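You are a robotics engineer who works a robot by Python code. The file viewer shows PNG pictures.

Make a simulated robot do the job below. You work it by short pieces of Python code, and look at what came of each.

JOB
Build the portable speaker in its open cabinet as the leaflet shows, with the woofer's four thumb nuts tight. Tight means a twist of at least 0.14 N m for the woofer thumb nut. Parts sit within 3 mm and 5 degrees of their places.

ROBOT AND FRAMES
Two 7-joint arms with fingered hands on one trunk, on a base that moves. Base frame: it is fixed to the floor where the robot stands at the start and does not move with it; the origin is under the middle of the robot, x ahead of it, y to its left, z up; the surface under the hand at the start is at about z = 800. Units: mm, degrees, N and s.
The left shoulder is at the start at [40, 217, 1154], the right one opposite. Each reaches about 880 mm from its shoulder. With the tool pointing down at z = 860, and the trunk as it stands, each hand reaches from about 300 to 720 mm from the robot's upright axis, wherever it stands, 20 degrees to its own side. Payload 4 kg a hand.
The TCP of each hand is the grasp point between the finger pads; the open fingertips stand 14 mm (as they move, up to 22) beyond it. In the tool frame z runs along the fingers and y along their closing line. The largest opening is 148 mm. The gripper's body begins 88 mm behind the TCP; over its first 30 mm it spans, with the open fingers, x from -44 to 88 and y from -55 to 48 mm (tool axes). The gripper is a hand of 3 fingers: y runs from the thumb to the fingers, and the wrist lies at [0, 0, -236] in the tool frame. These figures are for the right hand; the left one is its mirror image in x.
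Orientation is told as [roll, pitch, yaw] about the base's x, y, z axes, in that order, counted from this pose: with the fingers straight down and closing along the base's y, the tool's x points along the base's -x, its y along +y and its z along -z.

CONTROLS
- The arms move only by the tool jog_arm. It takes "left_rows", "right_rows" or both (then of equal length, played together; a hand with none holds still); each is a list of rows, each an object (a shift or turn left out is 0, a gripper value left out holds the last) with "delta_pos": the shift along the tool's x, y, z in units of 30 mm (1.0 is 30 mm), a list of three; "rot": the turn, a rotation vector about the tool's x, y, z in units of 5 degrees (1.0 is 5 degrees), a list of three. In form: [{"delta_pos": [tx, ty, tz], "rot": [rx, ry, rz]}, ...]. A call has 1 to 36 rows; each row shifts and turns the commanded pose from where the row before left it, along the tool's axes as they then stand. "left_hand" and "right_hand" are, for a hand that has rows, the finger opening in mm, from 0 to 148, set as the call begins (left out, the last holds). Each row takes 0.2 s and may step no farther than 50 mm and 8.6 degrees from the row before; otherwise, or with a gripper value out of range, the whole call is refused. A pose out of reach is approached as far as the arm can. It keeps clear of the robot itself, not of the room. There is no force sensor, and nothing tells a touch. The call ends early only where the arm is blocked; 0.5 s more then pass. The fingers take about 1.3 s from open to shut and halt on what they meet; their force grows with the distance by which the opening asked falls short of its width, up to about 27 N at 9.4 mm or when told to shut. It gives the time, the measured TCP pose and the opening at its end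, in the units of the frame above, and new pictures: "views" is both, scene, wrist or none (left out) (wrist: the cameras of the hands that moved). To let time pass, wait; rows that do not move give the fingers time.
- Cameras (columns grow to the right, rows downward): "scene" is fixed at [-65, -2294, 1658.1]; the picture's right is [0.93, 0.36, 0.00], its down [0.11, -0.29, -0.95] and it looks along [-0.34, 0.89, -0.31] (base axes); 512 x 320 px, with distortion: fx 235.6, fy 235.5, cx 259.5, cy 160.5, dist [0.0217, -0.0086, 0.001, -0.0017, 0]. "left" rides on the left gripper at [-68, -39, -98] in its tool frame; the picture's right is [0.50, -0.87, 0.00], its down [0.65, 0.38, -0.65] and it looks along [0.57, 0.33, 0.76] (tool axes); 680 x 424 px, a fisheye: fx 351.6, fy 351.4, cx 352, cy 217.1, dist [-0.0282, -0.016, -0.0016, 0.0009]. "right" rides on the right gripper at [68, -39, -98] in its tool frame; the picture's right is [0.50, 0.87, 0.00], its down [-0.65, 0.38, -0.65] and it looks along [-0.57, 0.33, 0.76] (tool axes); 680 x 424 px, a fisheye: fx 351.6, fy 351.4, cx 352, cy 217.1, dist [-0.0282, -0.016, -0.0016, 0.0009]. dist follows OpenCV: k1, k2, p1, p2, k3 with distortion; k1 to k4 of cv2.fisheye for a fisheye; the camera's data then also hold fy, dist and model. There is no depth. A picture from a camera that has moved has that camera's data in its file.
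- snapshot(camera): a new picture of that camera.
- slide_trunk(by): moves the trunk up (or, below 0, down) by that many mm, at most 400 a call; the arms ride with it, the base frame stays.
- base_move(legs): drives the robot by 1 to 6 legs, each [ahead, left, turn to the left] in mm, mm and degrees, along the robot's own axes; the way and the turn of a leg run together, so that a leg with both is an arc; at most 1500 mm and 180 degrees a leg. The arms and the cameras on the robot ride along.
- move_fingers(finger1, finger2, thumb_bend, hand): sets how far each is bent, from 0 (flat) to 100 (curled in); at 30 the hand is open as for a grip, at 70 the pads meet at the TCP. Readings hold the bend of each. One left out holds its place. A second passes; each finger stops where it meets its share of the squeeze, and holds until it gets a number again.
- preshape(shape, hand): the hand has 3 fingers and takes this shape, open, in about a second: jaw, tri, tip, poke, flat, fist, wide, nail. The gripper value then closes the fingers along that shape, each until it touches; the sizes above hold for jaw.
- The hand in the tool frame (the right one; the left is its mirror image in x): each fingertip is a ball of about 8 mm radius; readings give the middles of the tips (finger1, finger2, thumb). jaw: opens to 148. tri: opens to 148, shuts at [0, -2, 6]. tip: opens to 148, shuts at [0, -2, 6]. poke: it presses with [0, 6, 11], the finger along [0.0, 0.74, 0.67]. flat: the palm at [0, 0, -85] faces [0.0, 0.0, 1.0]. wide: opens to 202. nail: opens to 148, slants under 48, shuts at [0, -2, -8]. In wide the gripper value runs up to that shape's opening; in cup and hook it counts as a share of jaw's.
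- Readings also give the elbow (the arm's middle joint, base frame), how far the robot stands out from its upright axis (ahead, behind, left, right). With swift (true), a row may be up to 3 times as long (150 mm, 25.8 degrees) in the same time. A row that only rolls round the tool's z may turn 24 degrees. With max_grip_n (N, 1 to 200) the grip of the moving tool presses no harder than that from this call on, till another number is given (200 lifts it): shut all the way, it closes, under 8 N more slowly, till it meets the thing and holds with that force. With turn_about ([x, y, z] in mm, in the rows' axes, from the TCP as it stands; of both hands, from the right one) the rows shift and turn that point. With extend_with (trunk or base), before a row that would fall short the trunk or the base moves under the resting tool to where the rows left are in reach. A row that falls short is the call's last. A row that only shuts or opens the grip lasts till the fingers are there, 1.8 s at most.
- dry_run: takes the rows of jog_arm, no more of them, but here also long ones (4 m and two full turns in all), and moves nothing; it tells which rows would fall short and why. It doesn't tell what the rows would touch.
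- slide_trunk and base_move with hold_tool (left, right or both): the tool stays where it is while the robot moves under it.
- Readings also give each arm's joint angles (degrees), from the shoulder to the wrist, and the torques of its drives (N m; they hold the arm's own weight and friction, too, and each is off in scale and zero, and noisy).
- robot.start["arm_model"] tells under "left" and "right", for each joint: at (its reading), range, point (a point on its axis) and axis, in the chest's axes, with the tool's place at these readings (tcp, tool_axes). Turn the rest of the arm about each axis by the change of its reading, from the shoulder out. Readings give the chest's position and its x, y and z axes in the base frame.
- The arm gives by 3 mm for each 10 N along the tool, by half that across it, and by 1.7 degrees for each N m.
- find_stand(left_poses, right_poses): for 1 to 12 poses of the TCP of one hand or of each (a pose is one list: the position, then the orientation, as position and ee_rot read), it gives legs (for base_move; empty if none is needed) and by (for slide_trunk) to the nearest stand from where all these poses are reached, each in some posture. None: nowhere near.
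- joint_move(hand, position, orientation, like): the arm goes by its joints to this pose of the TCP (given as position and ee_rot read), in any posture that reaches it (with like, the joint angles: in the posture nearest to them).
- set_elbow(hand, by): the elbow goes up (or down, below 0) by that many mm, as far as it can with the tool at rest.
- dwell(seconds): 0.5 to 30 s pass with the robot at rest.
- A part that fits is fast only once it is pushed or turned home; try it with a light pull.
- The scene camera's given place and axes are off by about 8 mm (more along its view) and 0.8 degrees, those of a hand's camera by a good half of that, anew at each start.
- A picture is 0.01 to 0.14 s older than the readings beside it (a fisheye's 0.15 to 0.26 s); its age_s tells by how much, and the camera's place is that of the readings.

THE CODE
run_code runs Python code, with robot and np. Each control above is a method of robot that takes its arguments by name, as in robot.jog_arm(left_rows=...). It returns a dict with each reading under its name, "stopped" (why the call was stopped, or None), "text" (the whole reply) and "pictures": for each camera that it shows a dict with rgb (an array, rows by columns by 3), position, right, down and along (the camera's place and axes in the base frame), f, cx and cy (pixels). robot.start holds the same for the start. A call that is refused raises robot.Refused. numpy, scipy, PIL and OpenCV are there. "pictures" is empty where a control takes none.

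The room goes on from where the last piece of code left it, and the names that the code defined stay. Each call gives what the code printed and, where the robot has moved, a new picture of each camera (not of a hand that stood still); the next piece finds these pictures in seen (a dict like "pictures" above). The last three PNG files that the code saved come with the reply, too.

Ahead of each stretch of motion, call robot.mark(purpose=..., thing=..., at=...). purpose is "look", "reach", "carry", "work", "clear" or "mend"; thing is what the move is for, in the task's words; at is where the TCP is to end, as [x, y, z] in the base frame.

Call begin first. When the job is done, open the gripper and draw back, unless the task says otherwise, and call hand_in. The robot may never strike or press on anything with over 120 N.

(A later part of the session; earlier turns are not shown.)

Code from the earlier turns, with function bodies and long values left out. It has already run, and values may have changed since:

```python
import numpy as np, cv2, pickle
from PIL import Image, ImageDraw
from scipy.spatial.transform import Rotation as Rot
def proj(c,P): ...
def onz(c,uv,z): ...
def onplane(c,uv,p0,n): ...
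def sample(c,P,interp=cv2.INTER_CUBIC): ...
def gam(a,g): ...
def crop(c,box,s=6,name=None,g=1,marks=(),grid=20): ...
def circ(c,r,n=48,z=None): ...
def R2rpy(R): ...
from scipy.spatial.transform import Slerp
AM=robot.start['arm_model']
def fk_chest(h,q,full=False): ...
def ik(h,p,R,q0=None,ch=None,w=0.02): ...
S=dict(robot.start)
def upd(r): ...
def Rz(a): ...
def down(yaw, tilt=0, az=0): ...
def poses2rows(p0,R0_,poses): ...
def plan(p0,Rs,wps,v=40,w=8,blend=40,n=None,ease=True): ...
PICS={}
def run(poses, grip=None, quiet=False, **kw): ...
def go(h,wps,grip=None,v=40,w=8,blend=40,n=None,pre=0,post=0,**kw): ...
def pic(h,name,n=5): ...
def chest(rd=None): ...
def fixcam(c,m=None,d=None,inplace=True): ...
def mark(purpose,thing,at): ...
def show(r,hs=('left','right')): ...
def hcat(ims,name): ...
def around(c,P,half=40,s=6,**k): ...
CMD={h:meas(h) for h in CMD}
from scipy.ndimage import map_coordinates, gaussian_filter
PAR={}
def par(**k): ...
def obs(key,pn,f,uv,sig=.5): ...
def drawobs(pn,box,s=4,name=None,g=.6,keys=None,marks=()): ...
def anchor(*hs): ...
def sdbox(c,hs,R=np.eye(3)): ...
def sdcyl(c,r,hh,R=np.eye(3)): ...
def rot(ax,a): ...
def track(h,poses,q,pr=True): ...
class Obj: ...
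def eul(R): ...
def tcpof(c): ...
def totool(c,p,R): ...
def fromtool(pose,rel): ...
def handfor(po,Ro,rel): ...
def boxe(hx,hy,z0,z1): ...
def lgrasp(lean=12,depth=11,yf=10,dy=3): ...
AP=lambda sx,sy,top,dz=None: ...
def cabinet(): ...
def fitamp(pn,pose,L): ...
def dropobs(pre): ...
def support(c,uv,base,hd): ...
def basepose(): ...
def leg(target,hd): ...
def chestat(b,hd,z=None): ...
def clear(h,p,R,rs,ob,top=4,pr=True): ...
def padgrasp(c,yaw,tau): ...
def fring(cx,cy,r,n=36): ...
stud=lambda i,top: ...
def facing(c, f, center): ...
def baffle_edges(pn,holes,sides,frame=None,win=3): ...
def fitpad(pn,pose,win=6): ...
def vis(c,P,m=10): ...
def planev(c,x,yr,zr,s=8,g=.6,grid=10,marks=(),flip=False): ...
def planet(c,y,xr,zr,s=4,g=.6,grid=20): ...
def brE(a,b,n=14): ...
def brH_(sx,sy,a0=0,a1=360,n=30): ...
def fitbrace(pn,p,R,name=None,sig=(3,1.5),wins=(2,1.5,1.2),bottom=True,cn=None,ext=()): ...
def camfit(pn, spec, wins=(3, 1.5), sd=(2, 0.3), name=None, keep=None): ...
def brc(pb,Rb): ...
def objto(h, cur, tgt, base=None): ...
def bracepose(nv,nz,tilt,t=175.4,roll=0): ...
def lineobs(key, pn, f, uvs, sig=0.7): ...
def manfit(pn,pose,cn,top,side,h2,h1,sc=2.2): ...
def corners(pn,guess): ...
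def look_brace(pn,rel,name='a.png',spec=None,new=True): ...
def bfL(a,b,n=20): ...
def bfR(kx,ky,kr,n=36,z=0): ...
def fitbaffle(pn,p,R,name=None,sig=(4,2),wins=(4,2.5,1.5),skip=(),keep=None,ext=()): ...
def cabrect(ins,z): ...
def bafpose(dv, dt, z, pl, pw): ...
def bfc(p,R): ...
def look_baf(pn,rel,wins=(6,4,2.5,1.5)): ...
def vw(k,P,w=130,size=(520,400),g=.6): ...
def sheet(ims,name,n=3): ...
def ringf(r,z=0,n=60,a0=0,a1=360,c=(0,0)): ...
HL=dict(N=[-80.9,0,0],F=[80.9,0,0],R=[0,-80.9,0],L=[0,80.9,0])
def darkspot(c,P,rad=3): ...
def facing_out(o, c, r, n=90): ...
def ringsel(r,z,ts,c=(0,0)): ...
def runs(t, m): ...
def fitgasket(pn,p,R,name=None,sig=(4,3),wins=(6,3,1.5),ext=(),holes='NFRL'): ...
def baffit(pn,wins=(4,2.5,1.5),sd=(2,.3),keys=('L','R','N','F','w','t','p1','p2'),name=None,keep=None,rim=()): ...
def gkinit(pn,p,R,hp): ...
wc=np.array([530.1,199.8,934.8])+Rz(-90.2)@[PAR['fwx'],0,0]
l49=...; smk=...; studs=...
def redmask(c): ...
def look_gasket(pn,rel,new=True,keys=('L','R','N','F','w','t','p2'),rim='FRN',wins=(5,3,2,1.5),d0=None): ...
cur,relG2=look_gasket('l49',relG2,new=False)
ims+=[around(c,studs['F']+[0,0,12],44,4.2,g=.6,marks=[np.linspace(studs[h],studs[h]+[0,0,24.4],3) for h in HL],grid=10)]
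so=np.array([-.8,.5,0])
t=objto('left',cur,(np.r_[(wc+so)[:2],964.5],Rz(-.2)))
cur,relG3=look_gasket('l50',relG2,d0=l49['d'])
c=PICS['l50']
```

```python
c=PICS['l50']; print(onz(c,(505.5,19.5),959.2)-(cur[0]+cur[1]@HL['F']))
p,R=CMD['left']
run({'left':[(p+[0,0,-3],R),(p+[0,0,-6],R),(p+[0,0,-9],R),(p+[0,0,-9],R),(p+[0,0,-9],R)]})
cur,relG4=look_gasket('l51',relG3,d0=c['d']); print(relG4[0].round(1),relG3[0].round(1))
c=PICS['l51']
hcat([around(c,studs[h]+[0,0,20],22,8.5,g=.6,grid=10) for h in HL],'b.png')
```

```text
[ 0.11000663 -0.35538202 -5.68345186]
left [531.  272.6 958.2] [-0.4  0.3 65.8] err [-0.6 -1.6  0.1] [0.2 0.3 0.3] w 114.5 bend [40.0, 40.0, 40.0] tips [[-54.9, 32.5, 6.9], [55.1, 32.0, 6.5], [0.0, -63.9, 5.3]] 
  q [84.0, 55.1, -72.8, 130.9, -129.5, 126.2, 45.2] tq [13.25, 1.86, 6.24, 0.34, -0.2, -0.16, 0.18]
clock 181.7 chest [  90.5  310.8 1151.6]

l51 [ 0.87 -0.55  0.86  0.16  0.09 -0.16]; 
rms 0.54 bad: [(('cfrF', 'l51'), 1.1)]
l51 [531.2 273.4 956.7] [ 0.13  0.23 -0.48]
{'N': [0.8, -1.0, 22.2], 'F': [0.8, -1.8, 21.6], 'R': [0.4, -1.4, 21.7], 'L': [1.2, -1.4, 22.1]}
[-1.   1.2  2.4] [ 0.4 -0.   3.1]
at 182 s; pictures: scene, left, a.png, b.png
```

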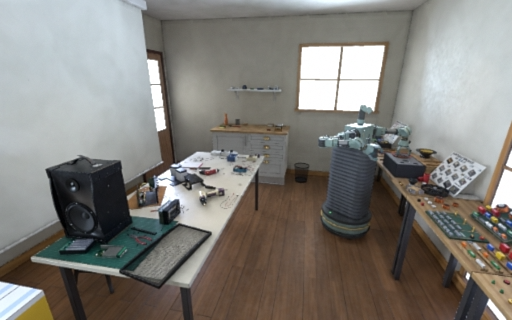

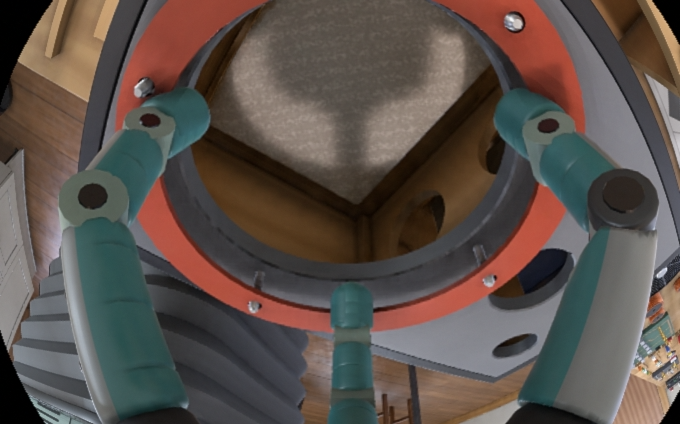

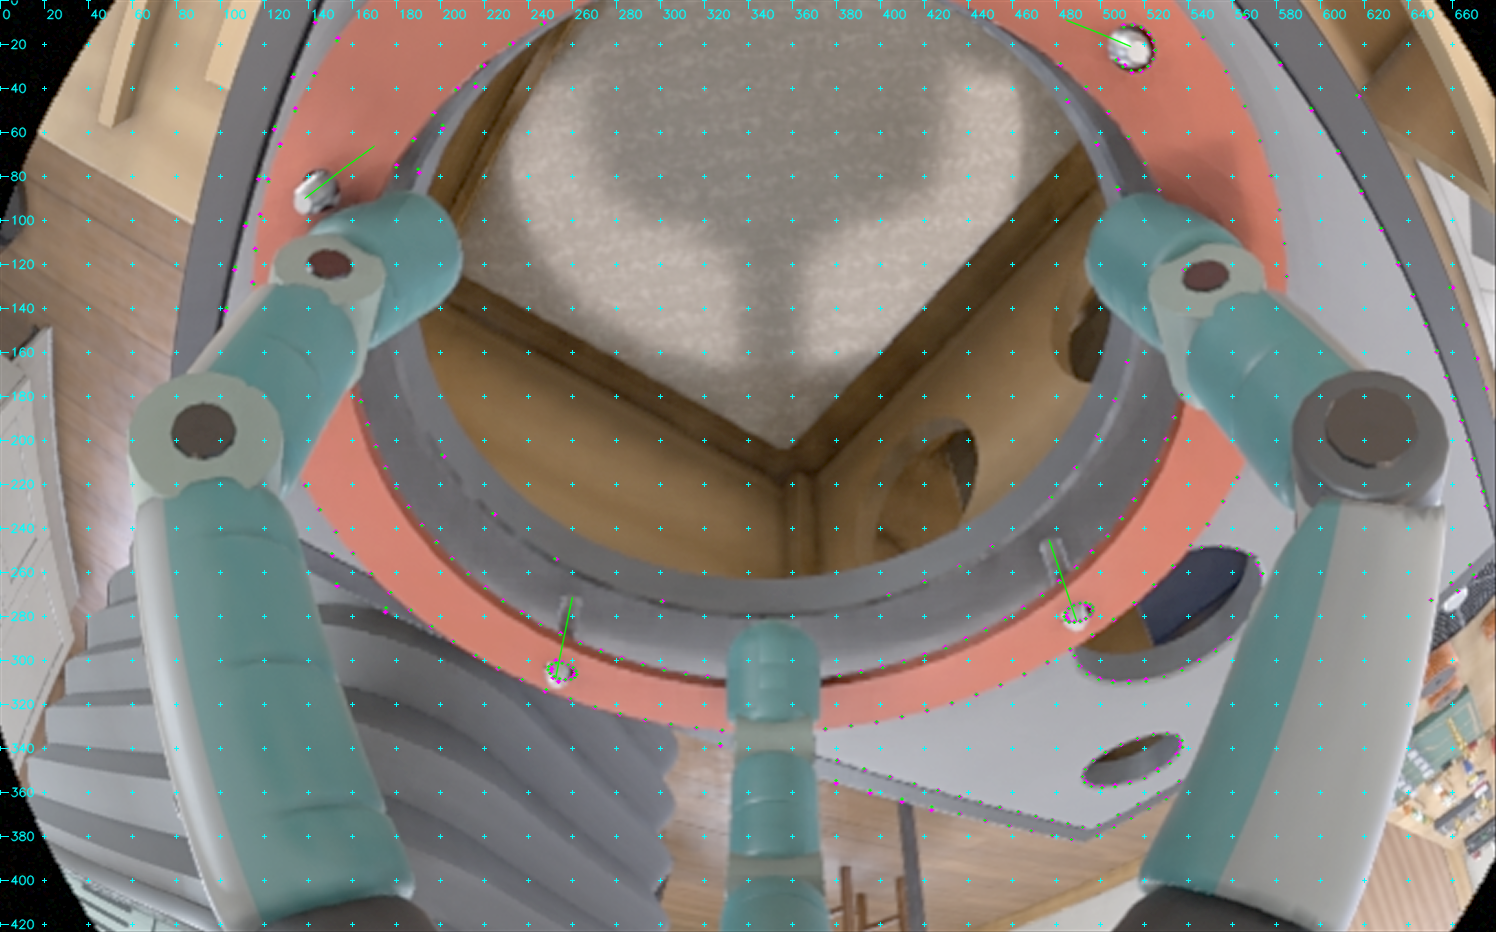

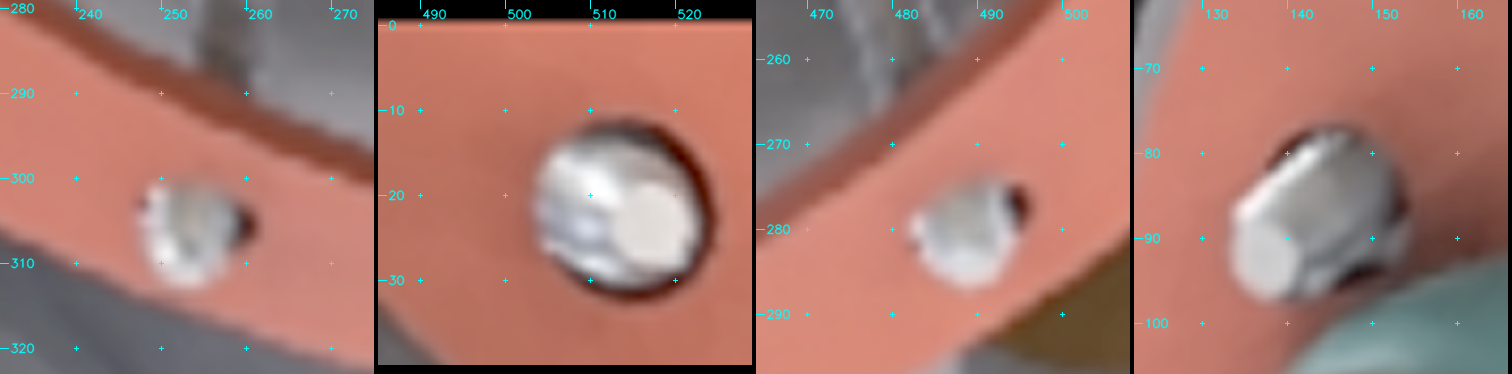

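```python
p,R=CMD['left']
go('left',[(p+[-.3,.8,-18.5],R)],n=4,post=1)
cur,relG5=look_gasket('l52',relG4,d0=PICS['l51']['d'],keys=('L','R','N','F','t','p2'))
```

```text
left [530.8 274.3 939.6] [-0.4  0.2 65.5] err [-0.5 -0.6  0. ] [ 0.3  0.2 -0. ] w 115.0 bend [40.0, 39.0, 40.0] tips [[-54.7, 33.1, 7.2], [55.3, 32.0, 6.8], [0.1, -62.6, 6.6]] 
  q [81.6, 55.6, -73.7, 131.4, -131.3, 124.2, 45.7] tq [12.58, 2.39, 6.31, 0.17, -0.51, -0.44, 0.08]
clock 183.4 chest [  89.6  310.7 1152.2]

l52 [ 0.83  0.49  0.49  0.09  0.17 -0.15]; 
rms 0.6 bad: [(('cfrF', 'l52'), 1.2), (('cfrN', 'l52'), 0.9)]
l52 [531.  274.7 938. ] [-0.08  0.33 -0.71]
{'N': [0.6, 0.6, 3.6], 'F': [0.6, -0.8, 2.7], 'R': [-0.1, -0.1, 3.3], 'L': [1.3, -0.1, 3.1]}
at 183 s; pictures: scene, left, a.png
```

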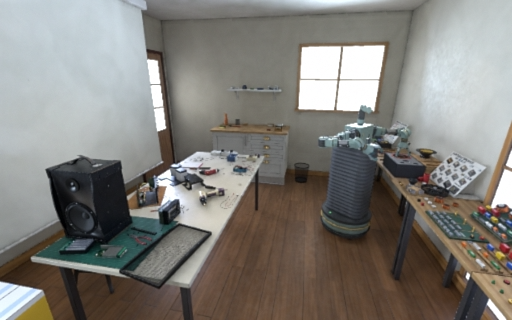

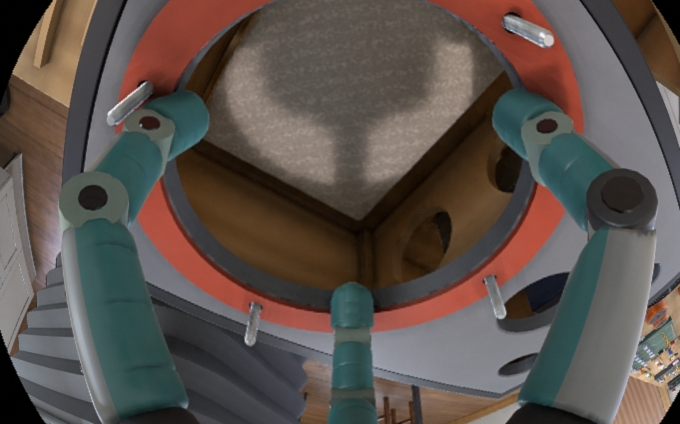

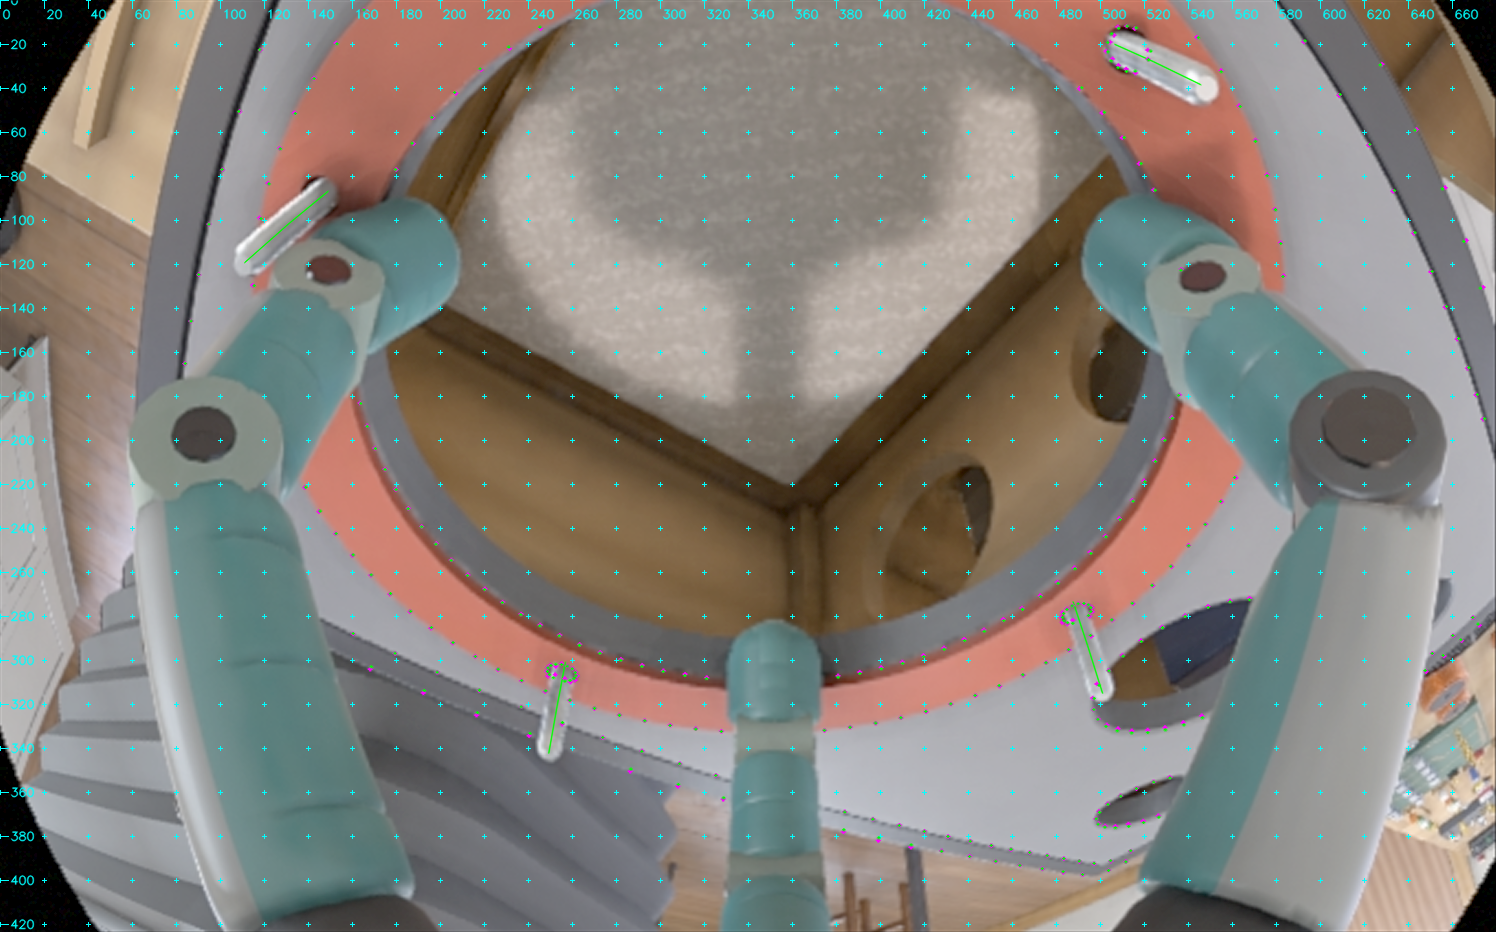

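```python
p,R=CMD['left']
mark('clear','gasket',p+[0,0,90])
go('left',[(p+[0,0,90],R)],grip=44,pre=2,v=30,post=1)
l53=pic('left','l53'); l53['d']=PICS['l52']['d'].copy(); fixcam(l53)
o=fitgasket('l53',np.r_[wc[:2],938],Rz(-.5),sig=(4,[1,1,2]),wins=(5,3,1.5),holes='')
crop(l53,(0,0,680,424),2.2,'a.png',g=.6,grid=0)
par(wR=(95,3),wT=(6,2),wHr=(3.3,.7),wSi=(62,3))
ims=[]
for k in('l0','l11','r11','r14','l46','l48'):
    c=PICS[k]; u,v=proj(c,[807,400,960]); u=np.clip(u,90,590); v=np.clip(v,75,349)
    if k in('l46','l48'): u,v=90,130
    ims.append(crop(c,(int(u-90),int(v-75),int(u+90),int(v+75)),2.9,g=.6,marks=[circ([807,400,968],95),circ([807,400,962],95)]+[np.array([807,400,968])+HL[h] for h in HL]))
sheet(ims,'b.png')
```

```text
left [ 531.6  274.2 1028.7] [-0.4  0.3 65.1] err [ 0.3 -0.7 -0.9] [ 0.2  0.3 -0.4] w 45.0 bend [59.0, 59.0, 58.0] tips [[-25.4, 14.6, 5.5], [25.4, 15.8, 6.2], [-0.1, -30.1, 5.7]] 
  q [94.8, 54.0, -71.3, 127.2, -123.7, 133.8, 39.9] tq [13.57, -0.37, 6.52, -0.49, -0.15, 0.02, 0.24]
clock 185.5 chest [  90.   312.3 1151.3]
l53 [530.7 275.  939.7] [ 0.16 -0.01 -0.5 ]
at 186 s; pictures: scene, left, a.png, b.png
```

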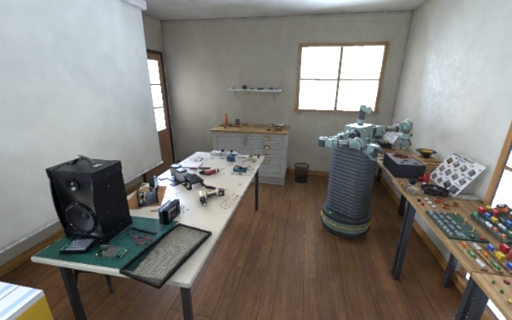

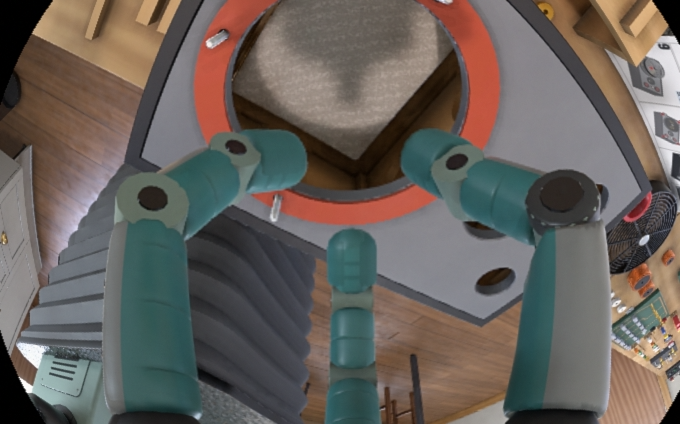

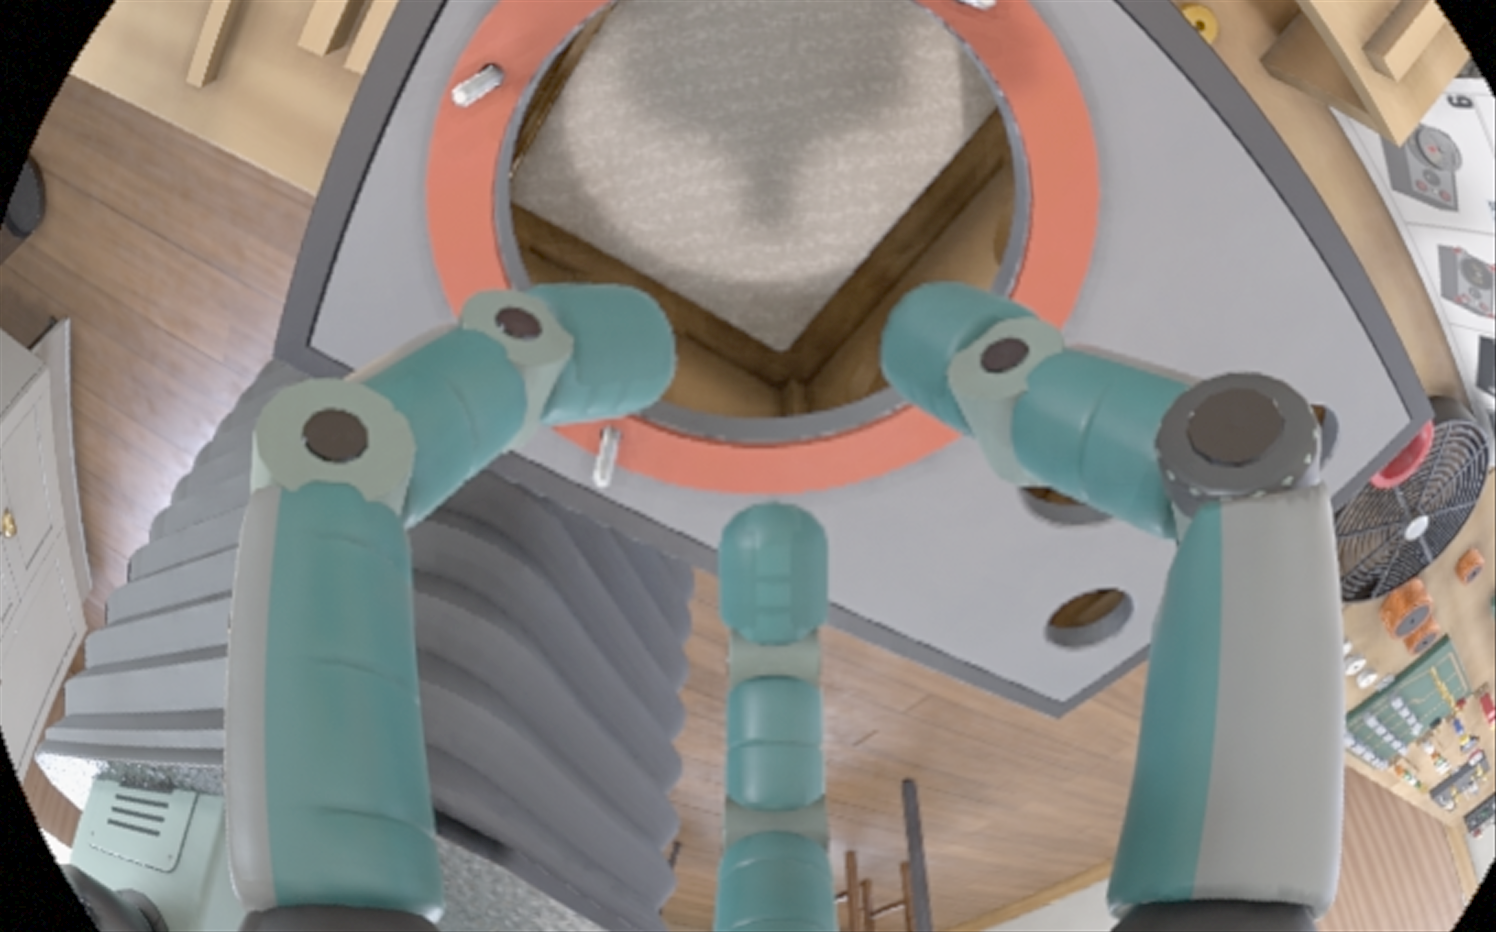

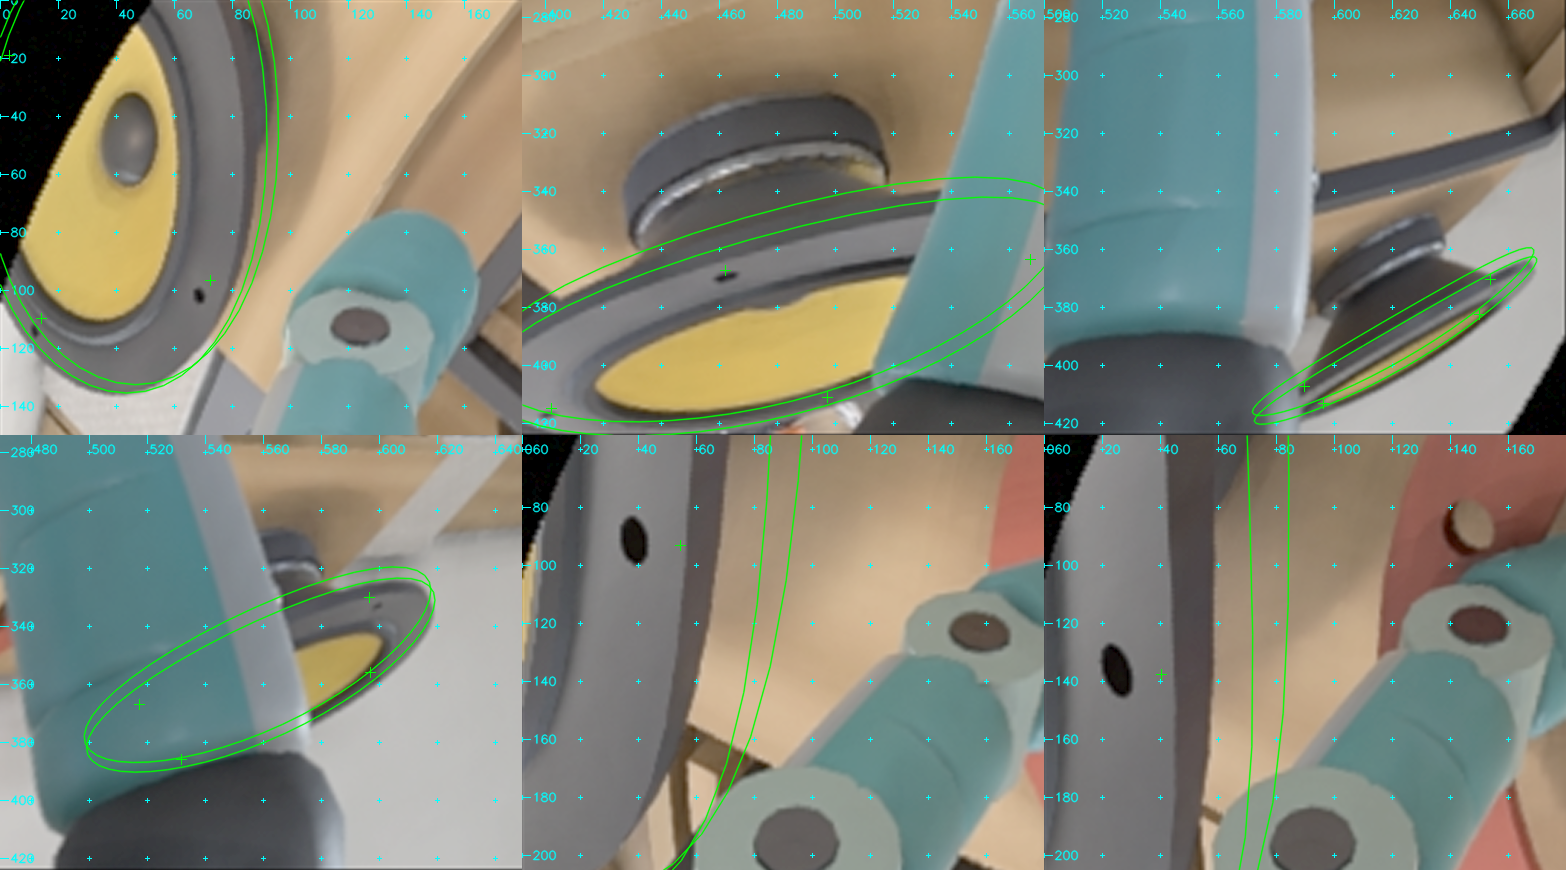

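```python
par(wR=(91,3),wT=(6.5,2),wHr=(3.2,.7),wSi=(60,3),wSz=(2,3))
WF=Obj('wf0',[807,403,971],np.eye(3),(6,[.2,.2,3]))
for pn,d in dict(l0=dict(N=(68.5,102),L=(11.5,113.5)),l11=dict(L=(462,369),F=(401,417)),r14=dict(R=(599.5,333)),l46=dict(R=(38.5,91)),l48=dict(R=(25,136))).items():
    for h,uv in d.items(): obs('wf0:h'+h,pn,WF.f([HL[h]]),uv,.6)
WF.fit(verbose=True)
zb=lambda P:-P['wT']
for w in(5,3,2):
    for pn in('l0','l11','l46','l48'):
        c=PICS[pn]; t,m=facing_out(WF,c,PAR['wR'],180)
        for i,a in enumerate(runs(t,m)):
            WF.edge('ob%d'%i,pn,ringsel('wR',zb,a),win=w,thr=3); WF.edge('om%d'%i,pn,ringsel('wR',0,a),win=w,thr=3)
        if pn=='l0':
            for i,a in enumerate(runs(t,~m)): WF.edge('ot%d'%i,pn,ringsel('wR',0,a),win=w,thr=3)
    WF.fit(extra=('wR','wT'),verbose=w==2)
ims=[]
for k in('l0','l11','r11','r14','l46','l48'):
    c=PICS[k]; u,v=proj(c,[807,400,960]); u=np.clip(u,90,590); v=np.clip(v,75,349)
    if k in('l46','l48'): u,v=90,130
    pw=WF.pose()[0]
    ims.append(drawobs(k,(int(u-90),int(v-75),int(u+90),int(v+75)),2.9,keys=lambda k:k[0].startswith('wf0'),marks=[circ(pw,PAR['wR'])] if k[0]=='r' else []))
sheet(ims,'b.png')
# profile seen from r11 and r3 on the vertical plane through the axis
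def prof(k,pw):
    c=PICS[k]; d=pw-c['position']; e=np.array([d[1],-d[0],0]); e/=np.linalg.norm(e)
    s=4; xs=np.arange(-110,110,1/s); zs=np.arange(990,885,-1/s); X,Z=np.meshgrid(xs,zs)
    im=np.ascontiguousarray(gam(sample(c,np.stack([pw[0]+X*e[0],pw[1]+X*e[1],Z],-1)),.55))
    for x in range(-100,101,10):
        for z in range(890,990,10): cv2.drawMarker(im,(int((x+110)*s),int((990-z)*s)),(0,255,255),cv2.MARKER_CROSS,5 if x%50 or z%50 else 12,1)
    return im
sheet([prof(k,pw) for k in('r11','r12','r3','l11')],'a.png',2)
```

```text
wf0_rx=0.1(0.2) wf0_ry=0.0(0.2) wf0_rz=0.0(0.2) wf0_x=807.8(0.2) wf0_y=404.9(0.4) wf0_z=971.3(0.3)

rms 52.56 bad: [(('wf0:hF', 'l11'), 110.5), (('wf0:hR', 'r14'), 57.6), (('wf0:hR', 'l46'), 1.1)]
wR=90.5(0.2) wT=7.1(0.1) wf0_rx=0.3(0.1) wf0_ry=-0.1(0.1) wf0_rz=-0.1(0.1) wf0_x=807.6(0.2) wf0_y=405.0(0.1) wf0_z=971.2(0.1)

rms 11.6 bad: [(('wf0:hF', 'l11'), 110.2), (('wf0:hR', 'r14'), 57.4), (('wf0:hR', 'l46'), 1.5), (('wf0:ob0', 'l46'), 1.2), (('wf0:om0', 'l46'), 1.6)]
at 186 s; pictures: b.png, a.png
```

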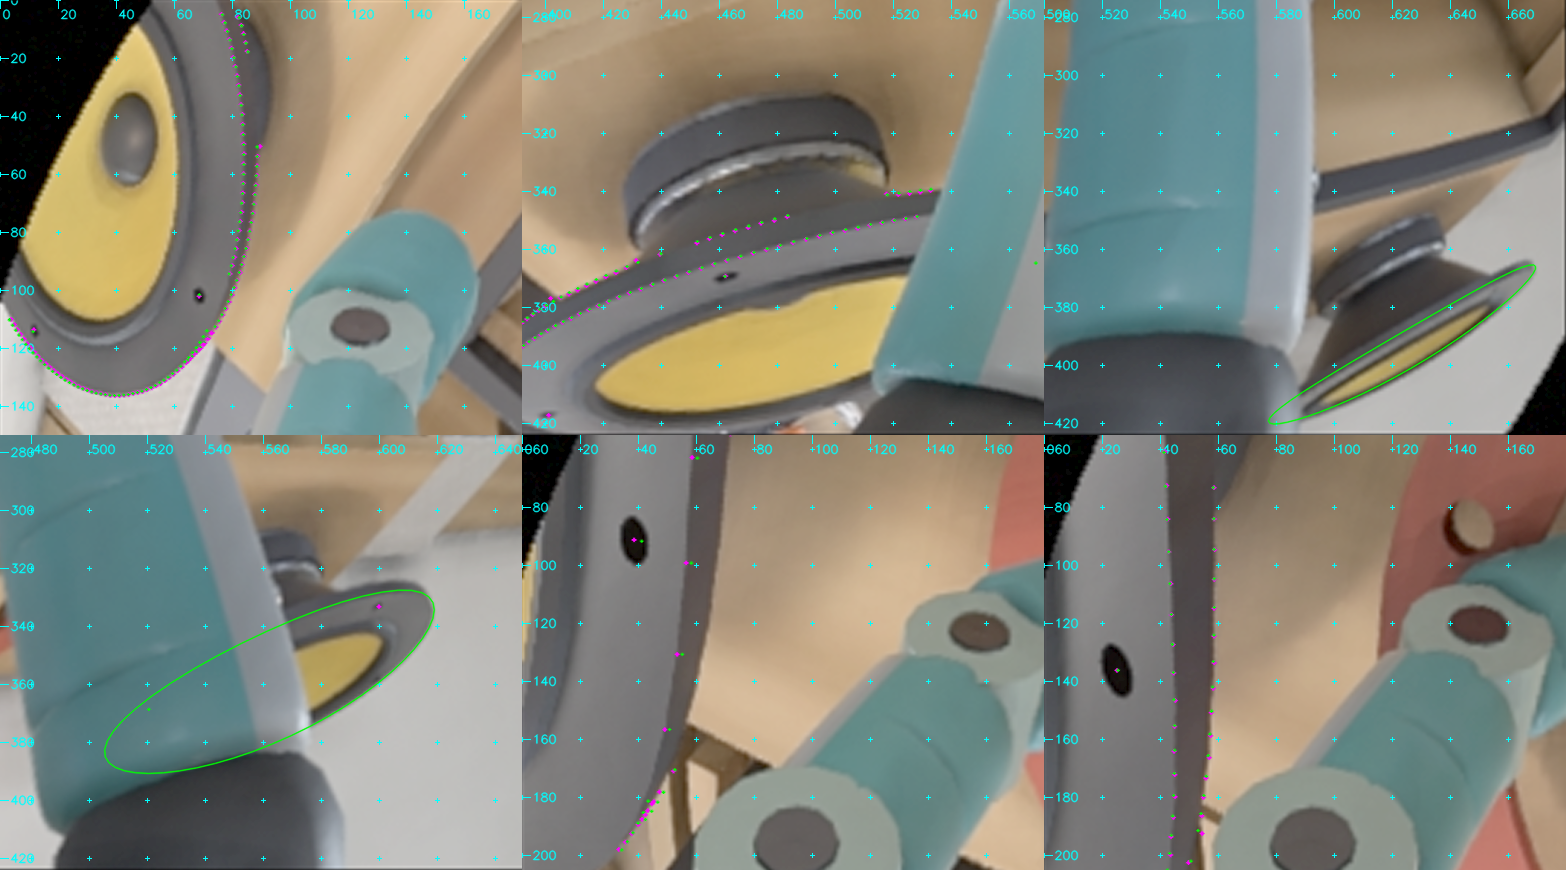

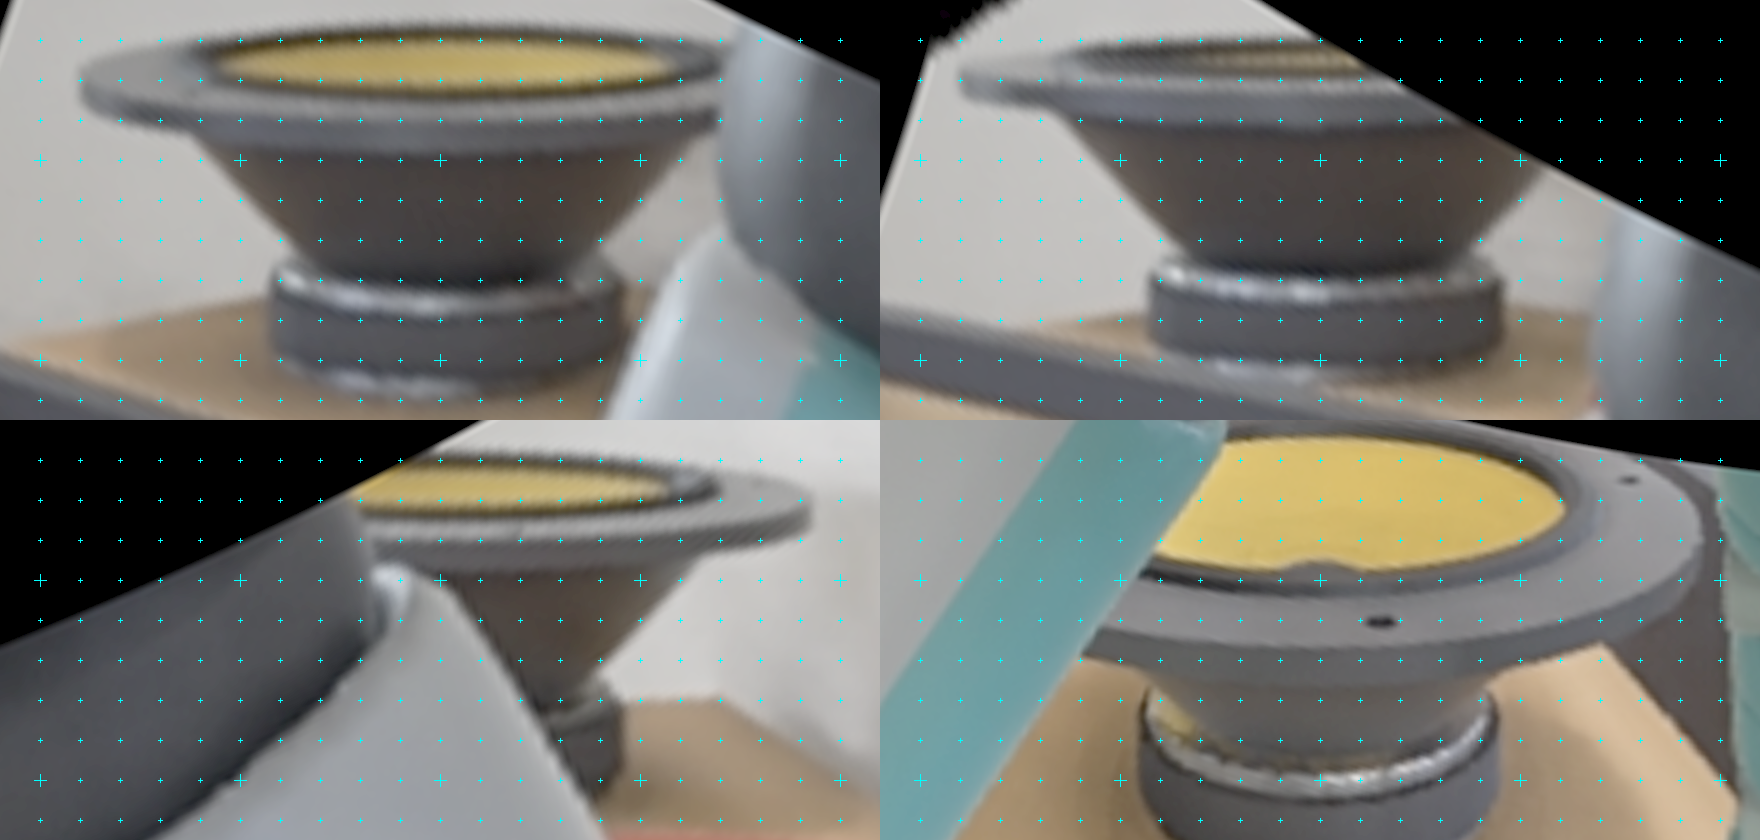

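```python
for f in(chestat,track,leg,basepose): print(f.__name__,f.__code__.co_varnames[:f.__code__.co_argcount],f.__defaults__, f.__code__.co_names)
print(basepose(), chest()[0], S['robot x, y, heading'])
print([k for k in S.keys()])
print(S.get('robot stands out'), [ (k,S[k]) for k in S if 'out' in k or 'trunk' in k])
def fork(h,c,yawin=0,tau=21,along=79,side=0,zoff=0):
    # hand pose whose two fingertips lie under the flange (top centre c) 
    s=1 if h=='left' else -1
    a=-s*(90-yawin); R=down(a+90,90-tau,a)
    mid=np.array([c[0]+side,c[1]+s*along,c[2]-7.1-8.8+zoff])
    return mid-R@[0,12.5,6],R
pw=WF.pose()[0]
rng=np.random.default_rng(0)
ch=chestat([130,335],0)
for h,yi,sd in(('left',8,-3),('right',12,-5)):
    p,R=fork(h,pw,yi,side=sd); print(h,p.round(1),R2rpy(R).round(1))
    sols=[]
    for i in range(14):
        q0=np.array([rng.uniform(*r) for r in AM[h]['range']])*.7 if i else np.array(S[h+'_joint angles'])
        q,e=ik(h,p,R,q0,ch)
        if e<1: print('  ',q,(ch[0]+ch[1]@fk_chest(h,q,True)[2][3]).round(0))
```

```text
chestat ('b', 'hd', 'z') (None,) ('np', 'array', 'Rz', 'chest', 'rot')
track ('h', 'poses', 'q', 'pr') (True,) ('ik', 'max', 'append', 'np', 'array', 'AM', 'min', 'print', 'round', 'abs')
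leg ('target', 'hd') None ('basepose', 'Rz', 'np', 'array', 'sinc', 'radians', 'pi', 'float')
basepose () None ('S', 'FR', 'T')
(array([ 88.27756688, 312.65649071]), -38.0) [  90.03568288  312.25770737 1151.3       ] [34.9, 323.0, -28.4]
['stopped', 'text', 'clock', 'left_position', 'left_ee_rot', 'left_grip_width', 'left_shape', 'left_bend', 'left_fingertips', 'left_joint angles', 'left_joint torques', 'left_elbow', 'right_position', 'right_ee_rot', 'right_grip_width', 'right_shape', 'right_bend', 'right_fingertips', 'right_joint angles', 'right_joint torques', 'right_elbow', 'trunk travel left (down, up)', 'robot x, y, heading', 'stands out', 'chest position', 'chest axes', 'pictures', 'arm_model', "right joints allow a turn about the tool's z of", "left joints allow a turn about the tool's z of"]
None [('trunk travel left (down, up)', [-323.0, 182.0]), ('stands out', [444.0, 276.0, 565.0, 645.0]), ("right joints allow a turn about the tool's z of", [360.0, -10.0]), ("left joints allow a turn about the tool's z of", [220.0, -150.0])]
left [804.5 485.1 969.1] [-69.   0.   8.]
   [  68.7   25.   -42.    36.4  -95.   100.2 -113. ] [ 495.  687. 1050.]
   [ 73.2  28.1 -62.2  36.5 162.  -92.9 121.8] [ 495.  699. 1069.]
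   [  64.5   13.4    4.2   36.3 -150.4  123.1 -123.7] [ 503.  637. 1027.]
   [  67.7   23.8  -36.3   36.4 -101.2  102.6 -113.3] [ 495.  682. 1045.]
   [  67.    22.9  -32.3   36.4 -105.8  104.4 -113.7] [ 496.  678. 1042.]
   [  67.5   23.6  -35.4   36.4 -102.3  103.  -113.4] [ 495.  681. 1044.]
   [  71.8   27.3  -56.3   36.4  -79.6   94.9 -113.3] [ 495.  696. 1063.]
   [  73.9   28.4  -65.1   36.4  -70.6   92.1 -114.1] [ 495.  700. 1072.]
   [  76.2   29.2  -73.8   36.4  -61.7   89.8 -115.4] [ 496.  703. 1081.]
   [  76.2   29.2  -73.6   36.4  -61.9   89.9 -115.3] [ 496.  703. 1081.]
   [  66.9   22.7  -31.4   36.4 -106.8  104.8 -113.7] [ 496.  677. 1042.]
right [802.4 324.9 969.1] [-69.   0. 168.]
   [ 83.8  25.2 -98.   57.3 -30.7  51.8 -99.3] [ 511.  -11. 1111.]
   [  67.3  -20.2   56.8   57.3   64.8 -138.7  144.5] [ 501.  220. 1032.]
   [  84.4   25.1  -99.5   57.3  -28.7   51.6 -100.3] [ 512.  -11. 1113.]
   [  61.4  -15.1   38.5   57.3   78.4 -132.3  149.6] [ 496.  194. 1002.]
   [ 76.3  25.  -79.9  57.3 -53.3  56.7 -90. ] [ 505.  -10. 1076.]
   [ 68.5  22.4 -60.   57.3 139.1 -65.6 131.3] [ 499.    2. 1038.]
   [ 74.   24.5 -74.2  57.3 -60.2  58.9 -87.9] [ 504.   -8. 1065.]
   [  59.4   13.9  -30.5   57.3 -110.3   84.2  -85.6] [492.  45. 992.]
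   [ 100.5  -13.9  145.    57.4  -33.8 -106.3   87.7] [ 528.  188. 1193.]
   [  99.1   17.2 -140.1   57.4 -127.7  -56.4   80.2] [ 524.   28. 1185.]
at 186 s; pictures: none, as the robot has not moved
```

```python
lg=leg([115,375],0); print(lg)
pL,RL=fork('left',pw,12,side=-5); pR,RR=fork('right',pw,12,side=-5)
mark('reach','woofer',pL)
r=upd(robot.base_move(legs=[lg])); print(r['stopped']); anchor('left','right'); show(r); print(basepose())
```

```text
[5.061757843357108, 68.90283230986293, 38.0]
None
left [ 487.9  620.9 1029.5] [ -0.5   0.3 103.5] err [0. 0. 0.] [0. 0. 0.] w 44.7 bend [58.0, 58.0, 58.0] tips [[-25.5, 14.9, 5.6], [25.4, 15.8, 6.2], [-0.1, -30.1, 5.7]] 
  q [94.8, 54.0, -71.3, 127.2, -123.7, 133.8, 39.9] tq [13.68, 0.36, 6.24, -1.0, -0.27, -0.05, 0.09]
right [ 472.    64.3 1063.8] [  -2.6   62.6 -119.4] err [0. 0. 0.] [0. 0. 0.] w 72.3 bend [51.0, 51.0, 50.0] tips [[38.5, 21.3, 5.5], [-38.0, 21.6, 6.4], [0.3, -43.9, 6.2]] 
  q [100.2, 101.9, -93.5, 124.9, -57.3, 60.3, -159.9] tq [0.71, -3.38, 6.44, 0.17, 0.38, -0.33, -0.03]
clock 187.9 chest [ 117.   375.7 1151.1]
(array([115.66206989, 379.22178944]), 0.40000000000000036)
at 188 s; pictures: scene, right, left
```

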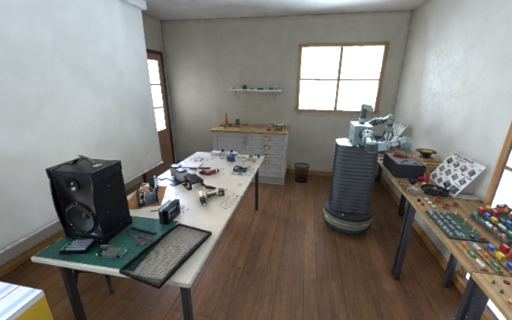

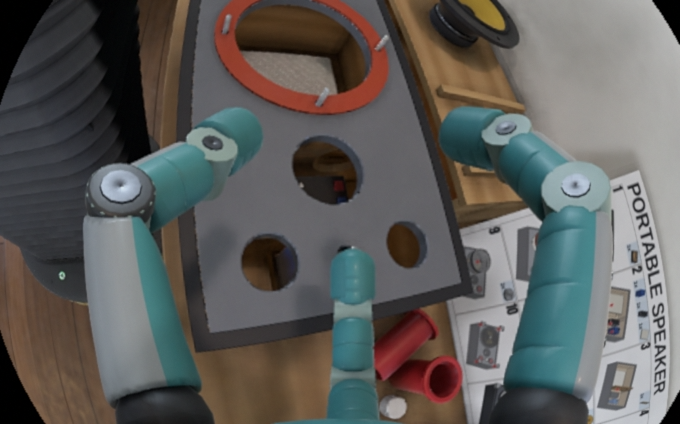

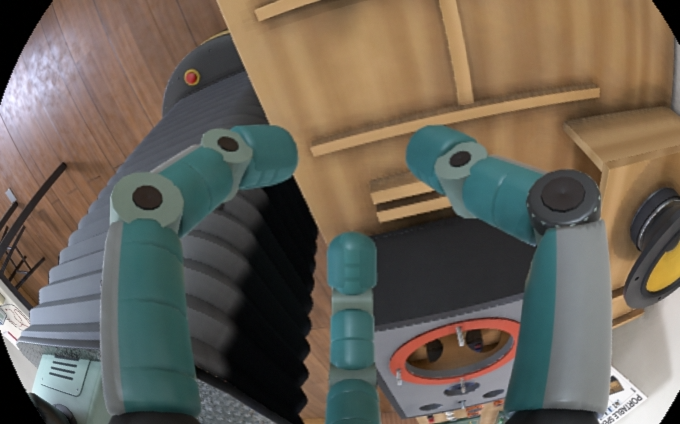

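```python
r23=pic('right','r23'); l54=pic('left','l54')
# leaflet: assumed plane, check its top left corner from two views
n=np.array([-np.sin(np.radians(60)),0,np.cos(np.radians(60))])
print(onplane(r23,(640,171),[722,0,803],n).round(0), onplane(r23,(628,380),[722,0,803],n).round(0))
crop(r23,(0,0,680,424),2.2,'a.png',g=.6,marks=[np.linspace([722,87,803],[722+148,87,803+257],10),np.linspace([722,87,803],[722,-200,803],10),np.linspace([870,87,1060],[870,-200,1060],10)]);
def preg(p,R,d=42): 
    a=R[:,2].copy(); a[2]=0; a/=np.linalg.norm(a); return p-d*a+[0,0,-3],R
qL,qR=preg(pL,RL),preg(pR,RR)
wL=[([640,600,1020],Slerp([0,1],Rot.from_matrix([CMD['left'][1],RL]))(.6).as_matrix()),(qL[0]+[-25,18,6],RL),qL]
wR=[([650,170,1040],Slerp([0,1],Rot.from_matrix([CMD['right'][1],RR]))(.75).as_matrix()),(qR[0]+[-25,-18,12],RR),qR]
OBW=dict(wall=sdbox([940,200,1100],[20,700,400]),woof=sdcyl([807.6,405,967.7],90.5,3.6),leaf=sdbox([796,-120,931],[148,208,2],rot([0,1,0],-60)),riser=sdbox([807,296,858],[99,198,56]),cab=sdbox([530,200,868],[120,190,67]),studs=sdcyl([530,275,940],84,20),shaft=sdcyl([530,64,900],4,50))
def sweep(h,ps,rs,ob,q=None,armr=52):
    q=np.array(S[h+'_joint angles']) if q is None else q; ch=chest(); best={}; emax=0; Q=[]
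    for p,R in ps:
        for d,n_,lb in clear(h,p,R,rs,ob,pr=False):
            if d<best.get(n_,(1e9,))[0]: best[n_]=(d,lb)
        q,e=ik(h,p,R,q); emax=max(emax,e); Q.append(q)
        el=ch[0]+ch[1]@fk_chest(h,q,True)[2][3]; X=np.linspace(el,p-236*R[:,2],12)
        for n_,f in ob.items():
            d=round(float(f(X).min()-armr),1)
            if d<best[n_][0]: best[n_]=(d,'arm')
    print(h,'ikerr',emax,sorted([(v[0],k,v[1]) for k,v in best.items()])[:5],'q end',Q[-1]); return np.array(Q)
n_=max(len(plan(*CMD['left'],wL)),len(plan(*CMD['right'],wR)))
psL=plan(*CMD['left'],wL,n=n_); psR=plan(*CMD['right'],wR,n=n_)
sweep('left',psL,(25,25,25),OBW); sweep('right',psR,(25,25,25),OBW)
r=robot.dry_run(left_rows=poses2rows(*CMD['left'],psL+[(pL,RL)]),right_rows=poses2rows(*CMD['right'],psR+[(pR,RR)])); print(n_,r['text'])
```

```text
[ 875.   83. 1067.] [ 840. -171. 1008.]
left ikerr 0 [(15.2, 'woof', 'th0'), (38.5, 'riser', 'f20'), (55.2, 'wall', 'cam'), (168.6, 'cab', 'f20'), (229.7, 'studs', 'f21')] q end [  68.8   28.1  -51.3   41.3  -82.3   89.2 -106.5]
right ikerr 0 [(15.3, 'woof', 'th0'), (29.7, 'riser', 'f21'), (39.7, 'leaf', 'palm'), (44.2, 'cab', 'f21'), (55.2, 'wall', 'cam')] q end [  82.9   29.7  -97.    49.3  -33.4   65.9 -108.4]
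17 every row is in reach
left fingertips at the last pose, as now bent (base frame): [[735.0, 623.0, 953.0], [687.0, 604.0, 953.0], [717.0, 599.0, 995.0]]
right fingertips at the last pose, as now bent (base frame): [[776.0, 451.0, 946.0], [700.0, 454.0, 946.0], [739.0, 476.0, 1008.0]]
at 188 s; pictures: scene, a.png
```

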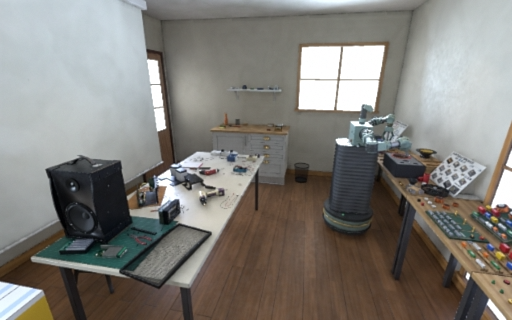

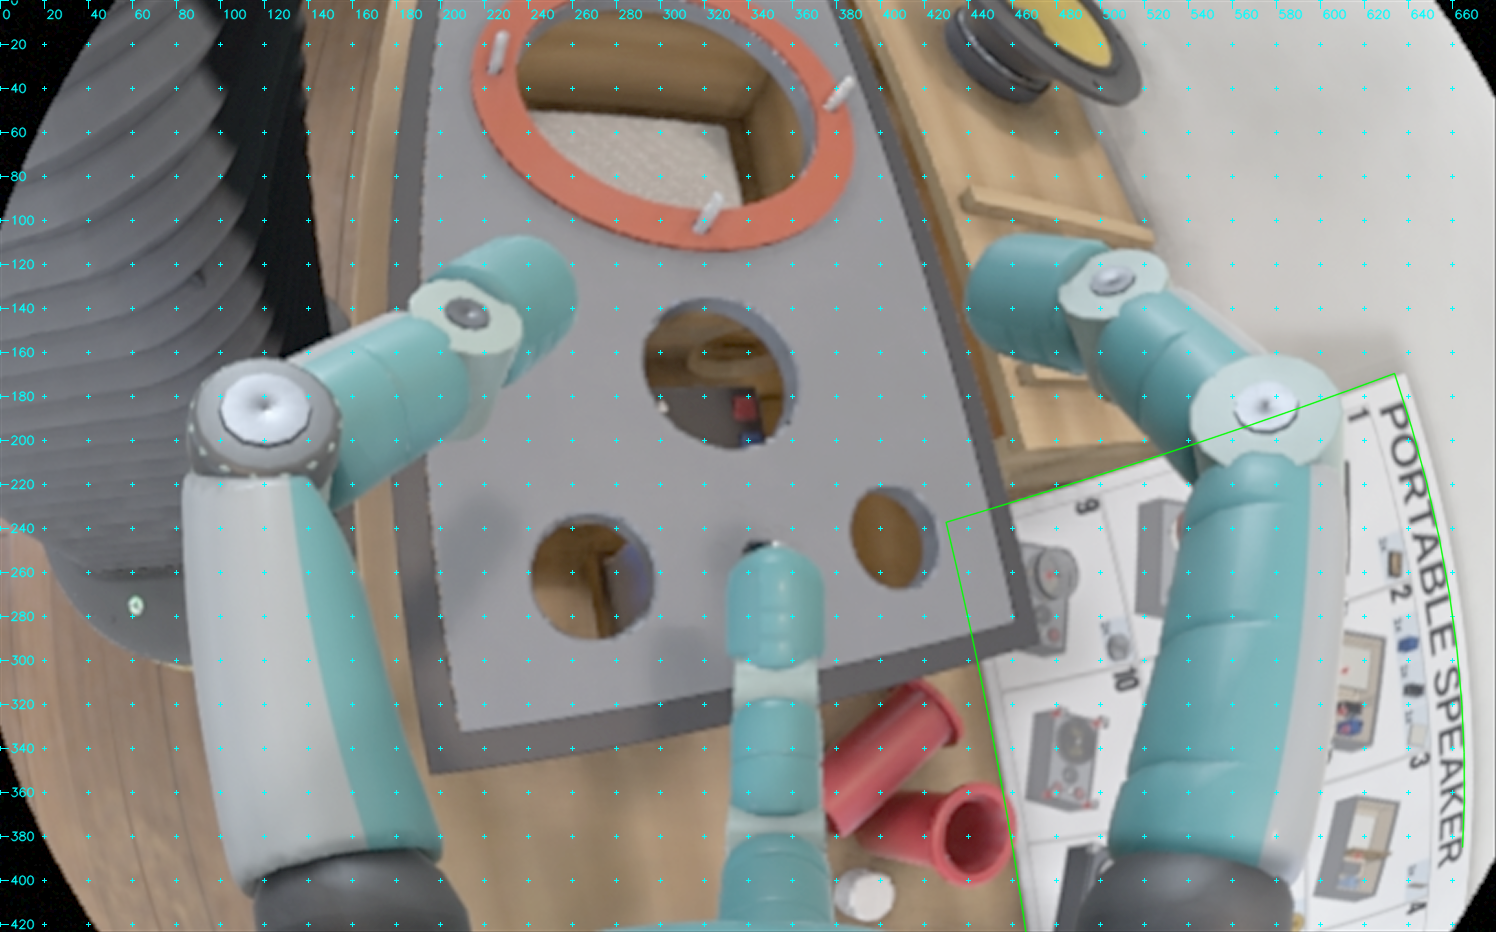

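```python
r=run({'left':psL+[psL[-1]]*2,'right':psR+[psR[-1]]*2},{'left':34,'right':34})
l55=pic('left','l55'); r24=pic('right','r24')
wm=lambda p,R=np.eye(3):[circ(p,90.5),circ(p+[0,0,-7],90.5)]+[circ(p+R@HL[h],3.2) for h in HL]
Image.fromarray(np.vstack([crop(c,(0,0,680,424),1.8,g=.6,grid=0,marks=wm(pw)) for c in(l55,r24)])).save('a.png')
```

```text
left [793.2 529.3 965.6] [-69.    0.2  12.1] err [-0.5  3.2 -0.5] [-0.   0.2  0.1] w 34.5 bend [61.0, 61.0, 61.0] tips [[-21.2, 12.9, 5.9], [21.7, 12.8, 6.1], [0.0, -25.4, 6.0]] 
  q [67.6, 31.1, -52.2, 48.4, -80.1, 85.5, -102.0] tq [19.94, 4.16, 6.22, 4.34, 0.61, 0.04, 0.23]
right [796.5 283.9 966.2] [-6.910e+01  1.000e-01  1.679e+02] err [2.9 0.2 0.1] [ 0.1 -0.1 -0.1] w 34.7 bend [61.0, 61.0, 60.0] tips [[22.0, 12.6, 6.2], [-21.9, 11.6, 5.7], [-0.3, -24.8, 6.8]] 
  q [82.9, 31.8, -95.3, 53.3, -34.7, 63.7, -106.2] tq [16.45, 0.74, 6.19, 0.25, 0.46, 0.11, -0.11]
clock 192.7 chest [ 120.9  377.7 1149.6]
at 193 s; pictures: scene, right, left, a.png
```

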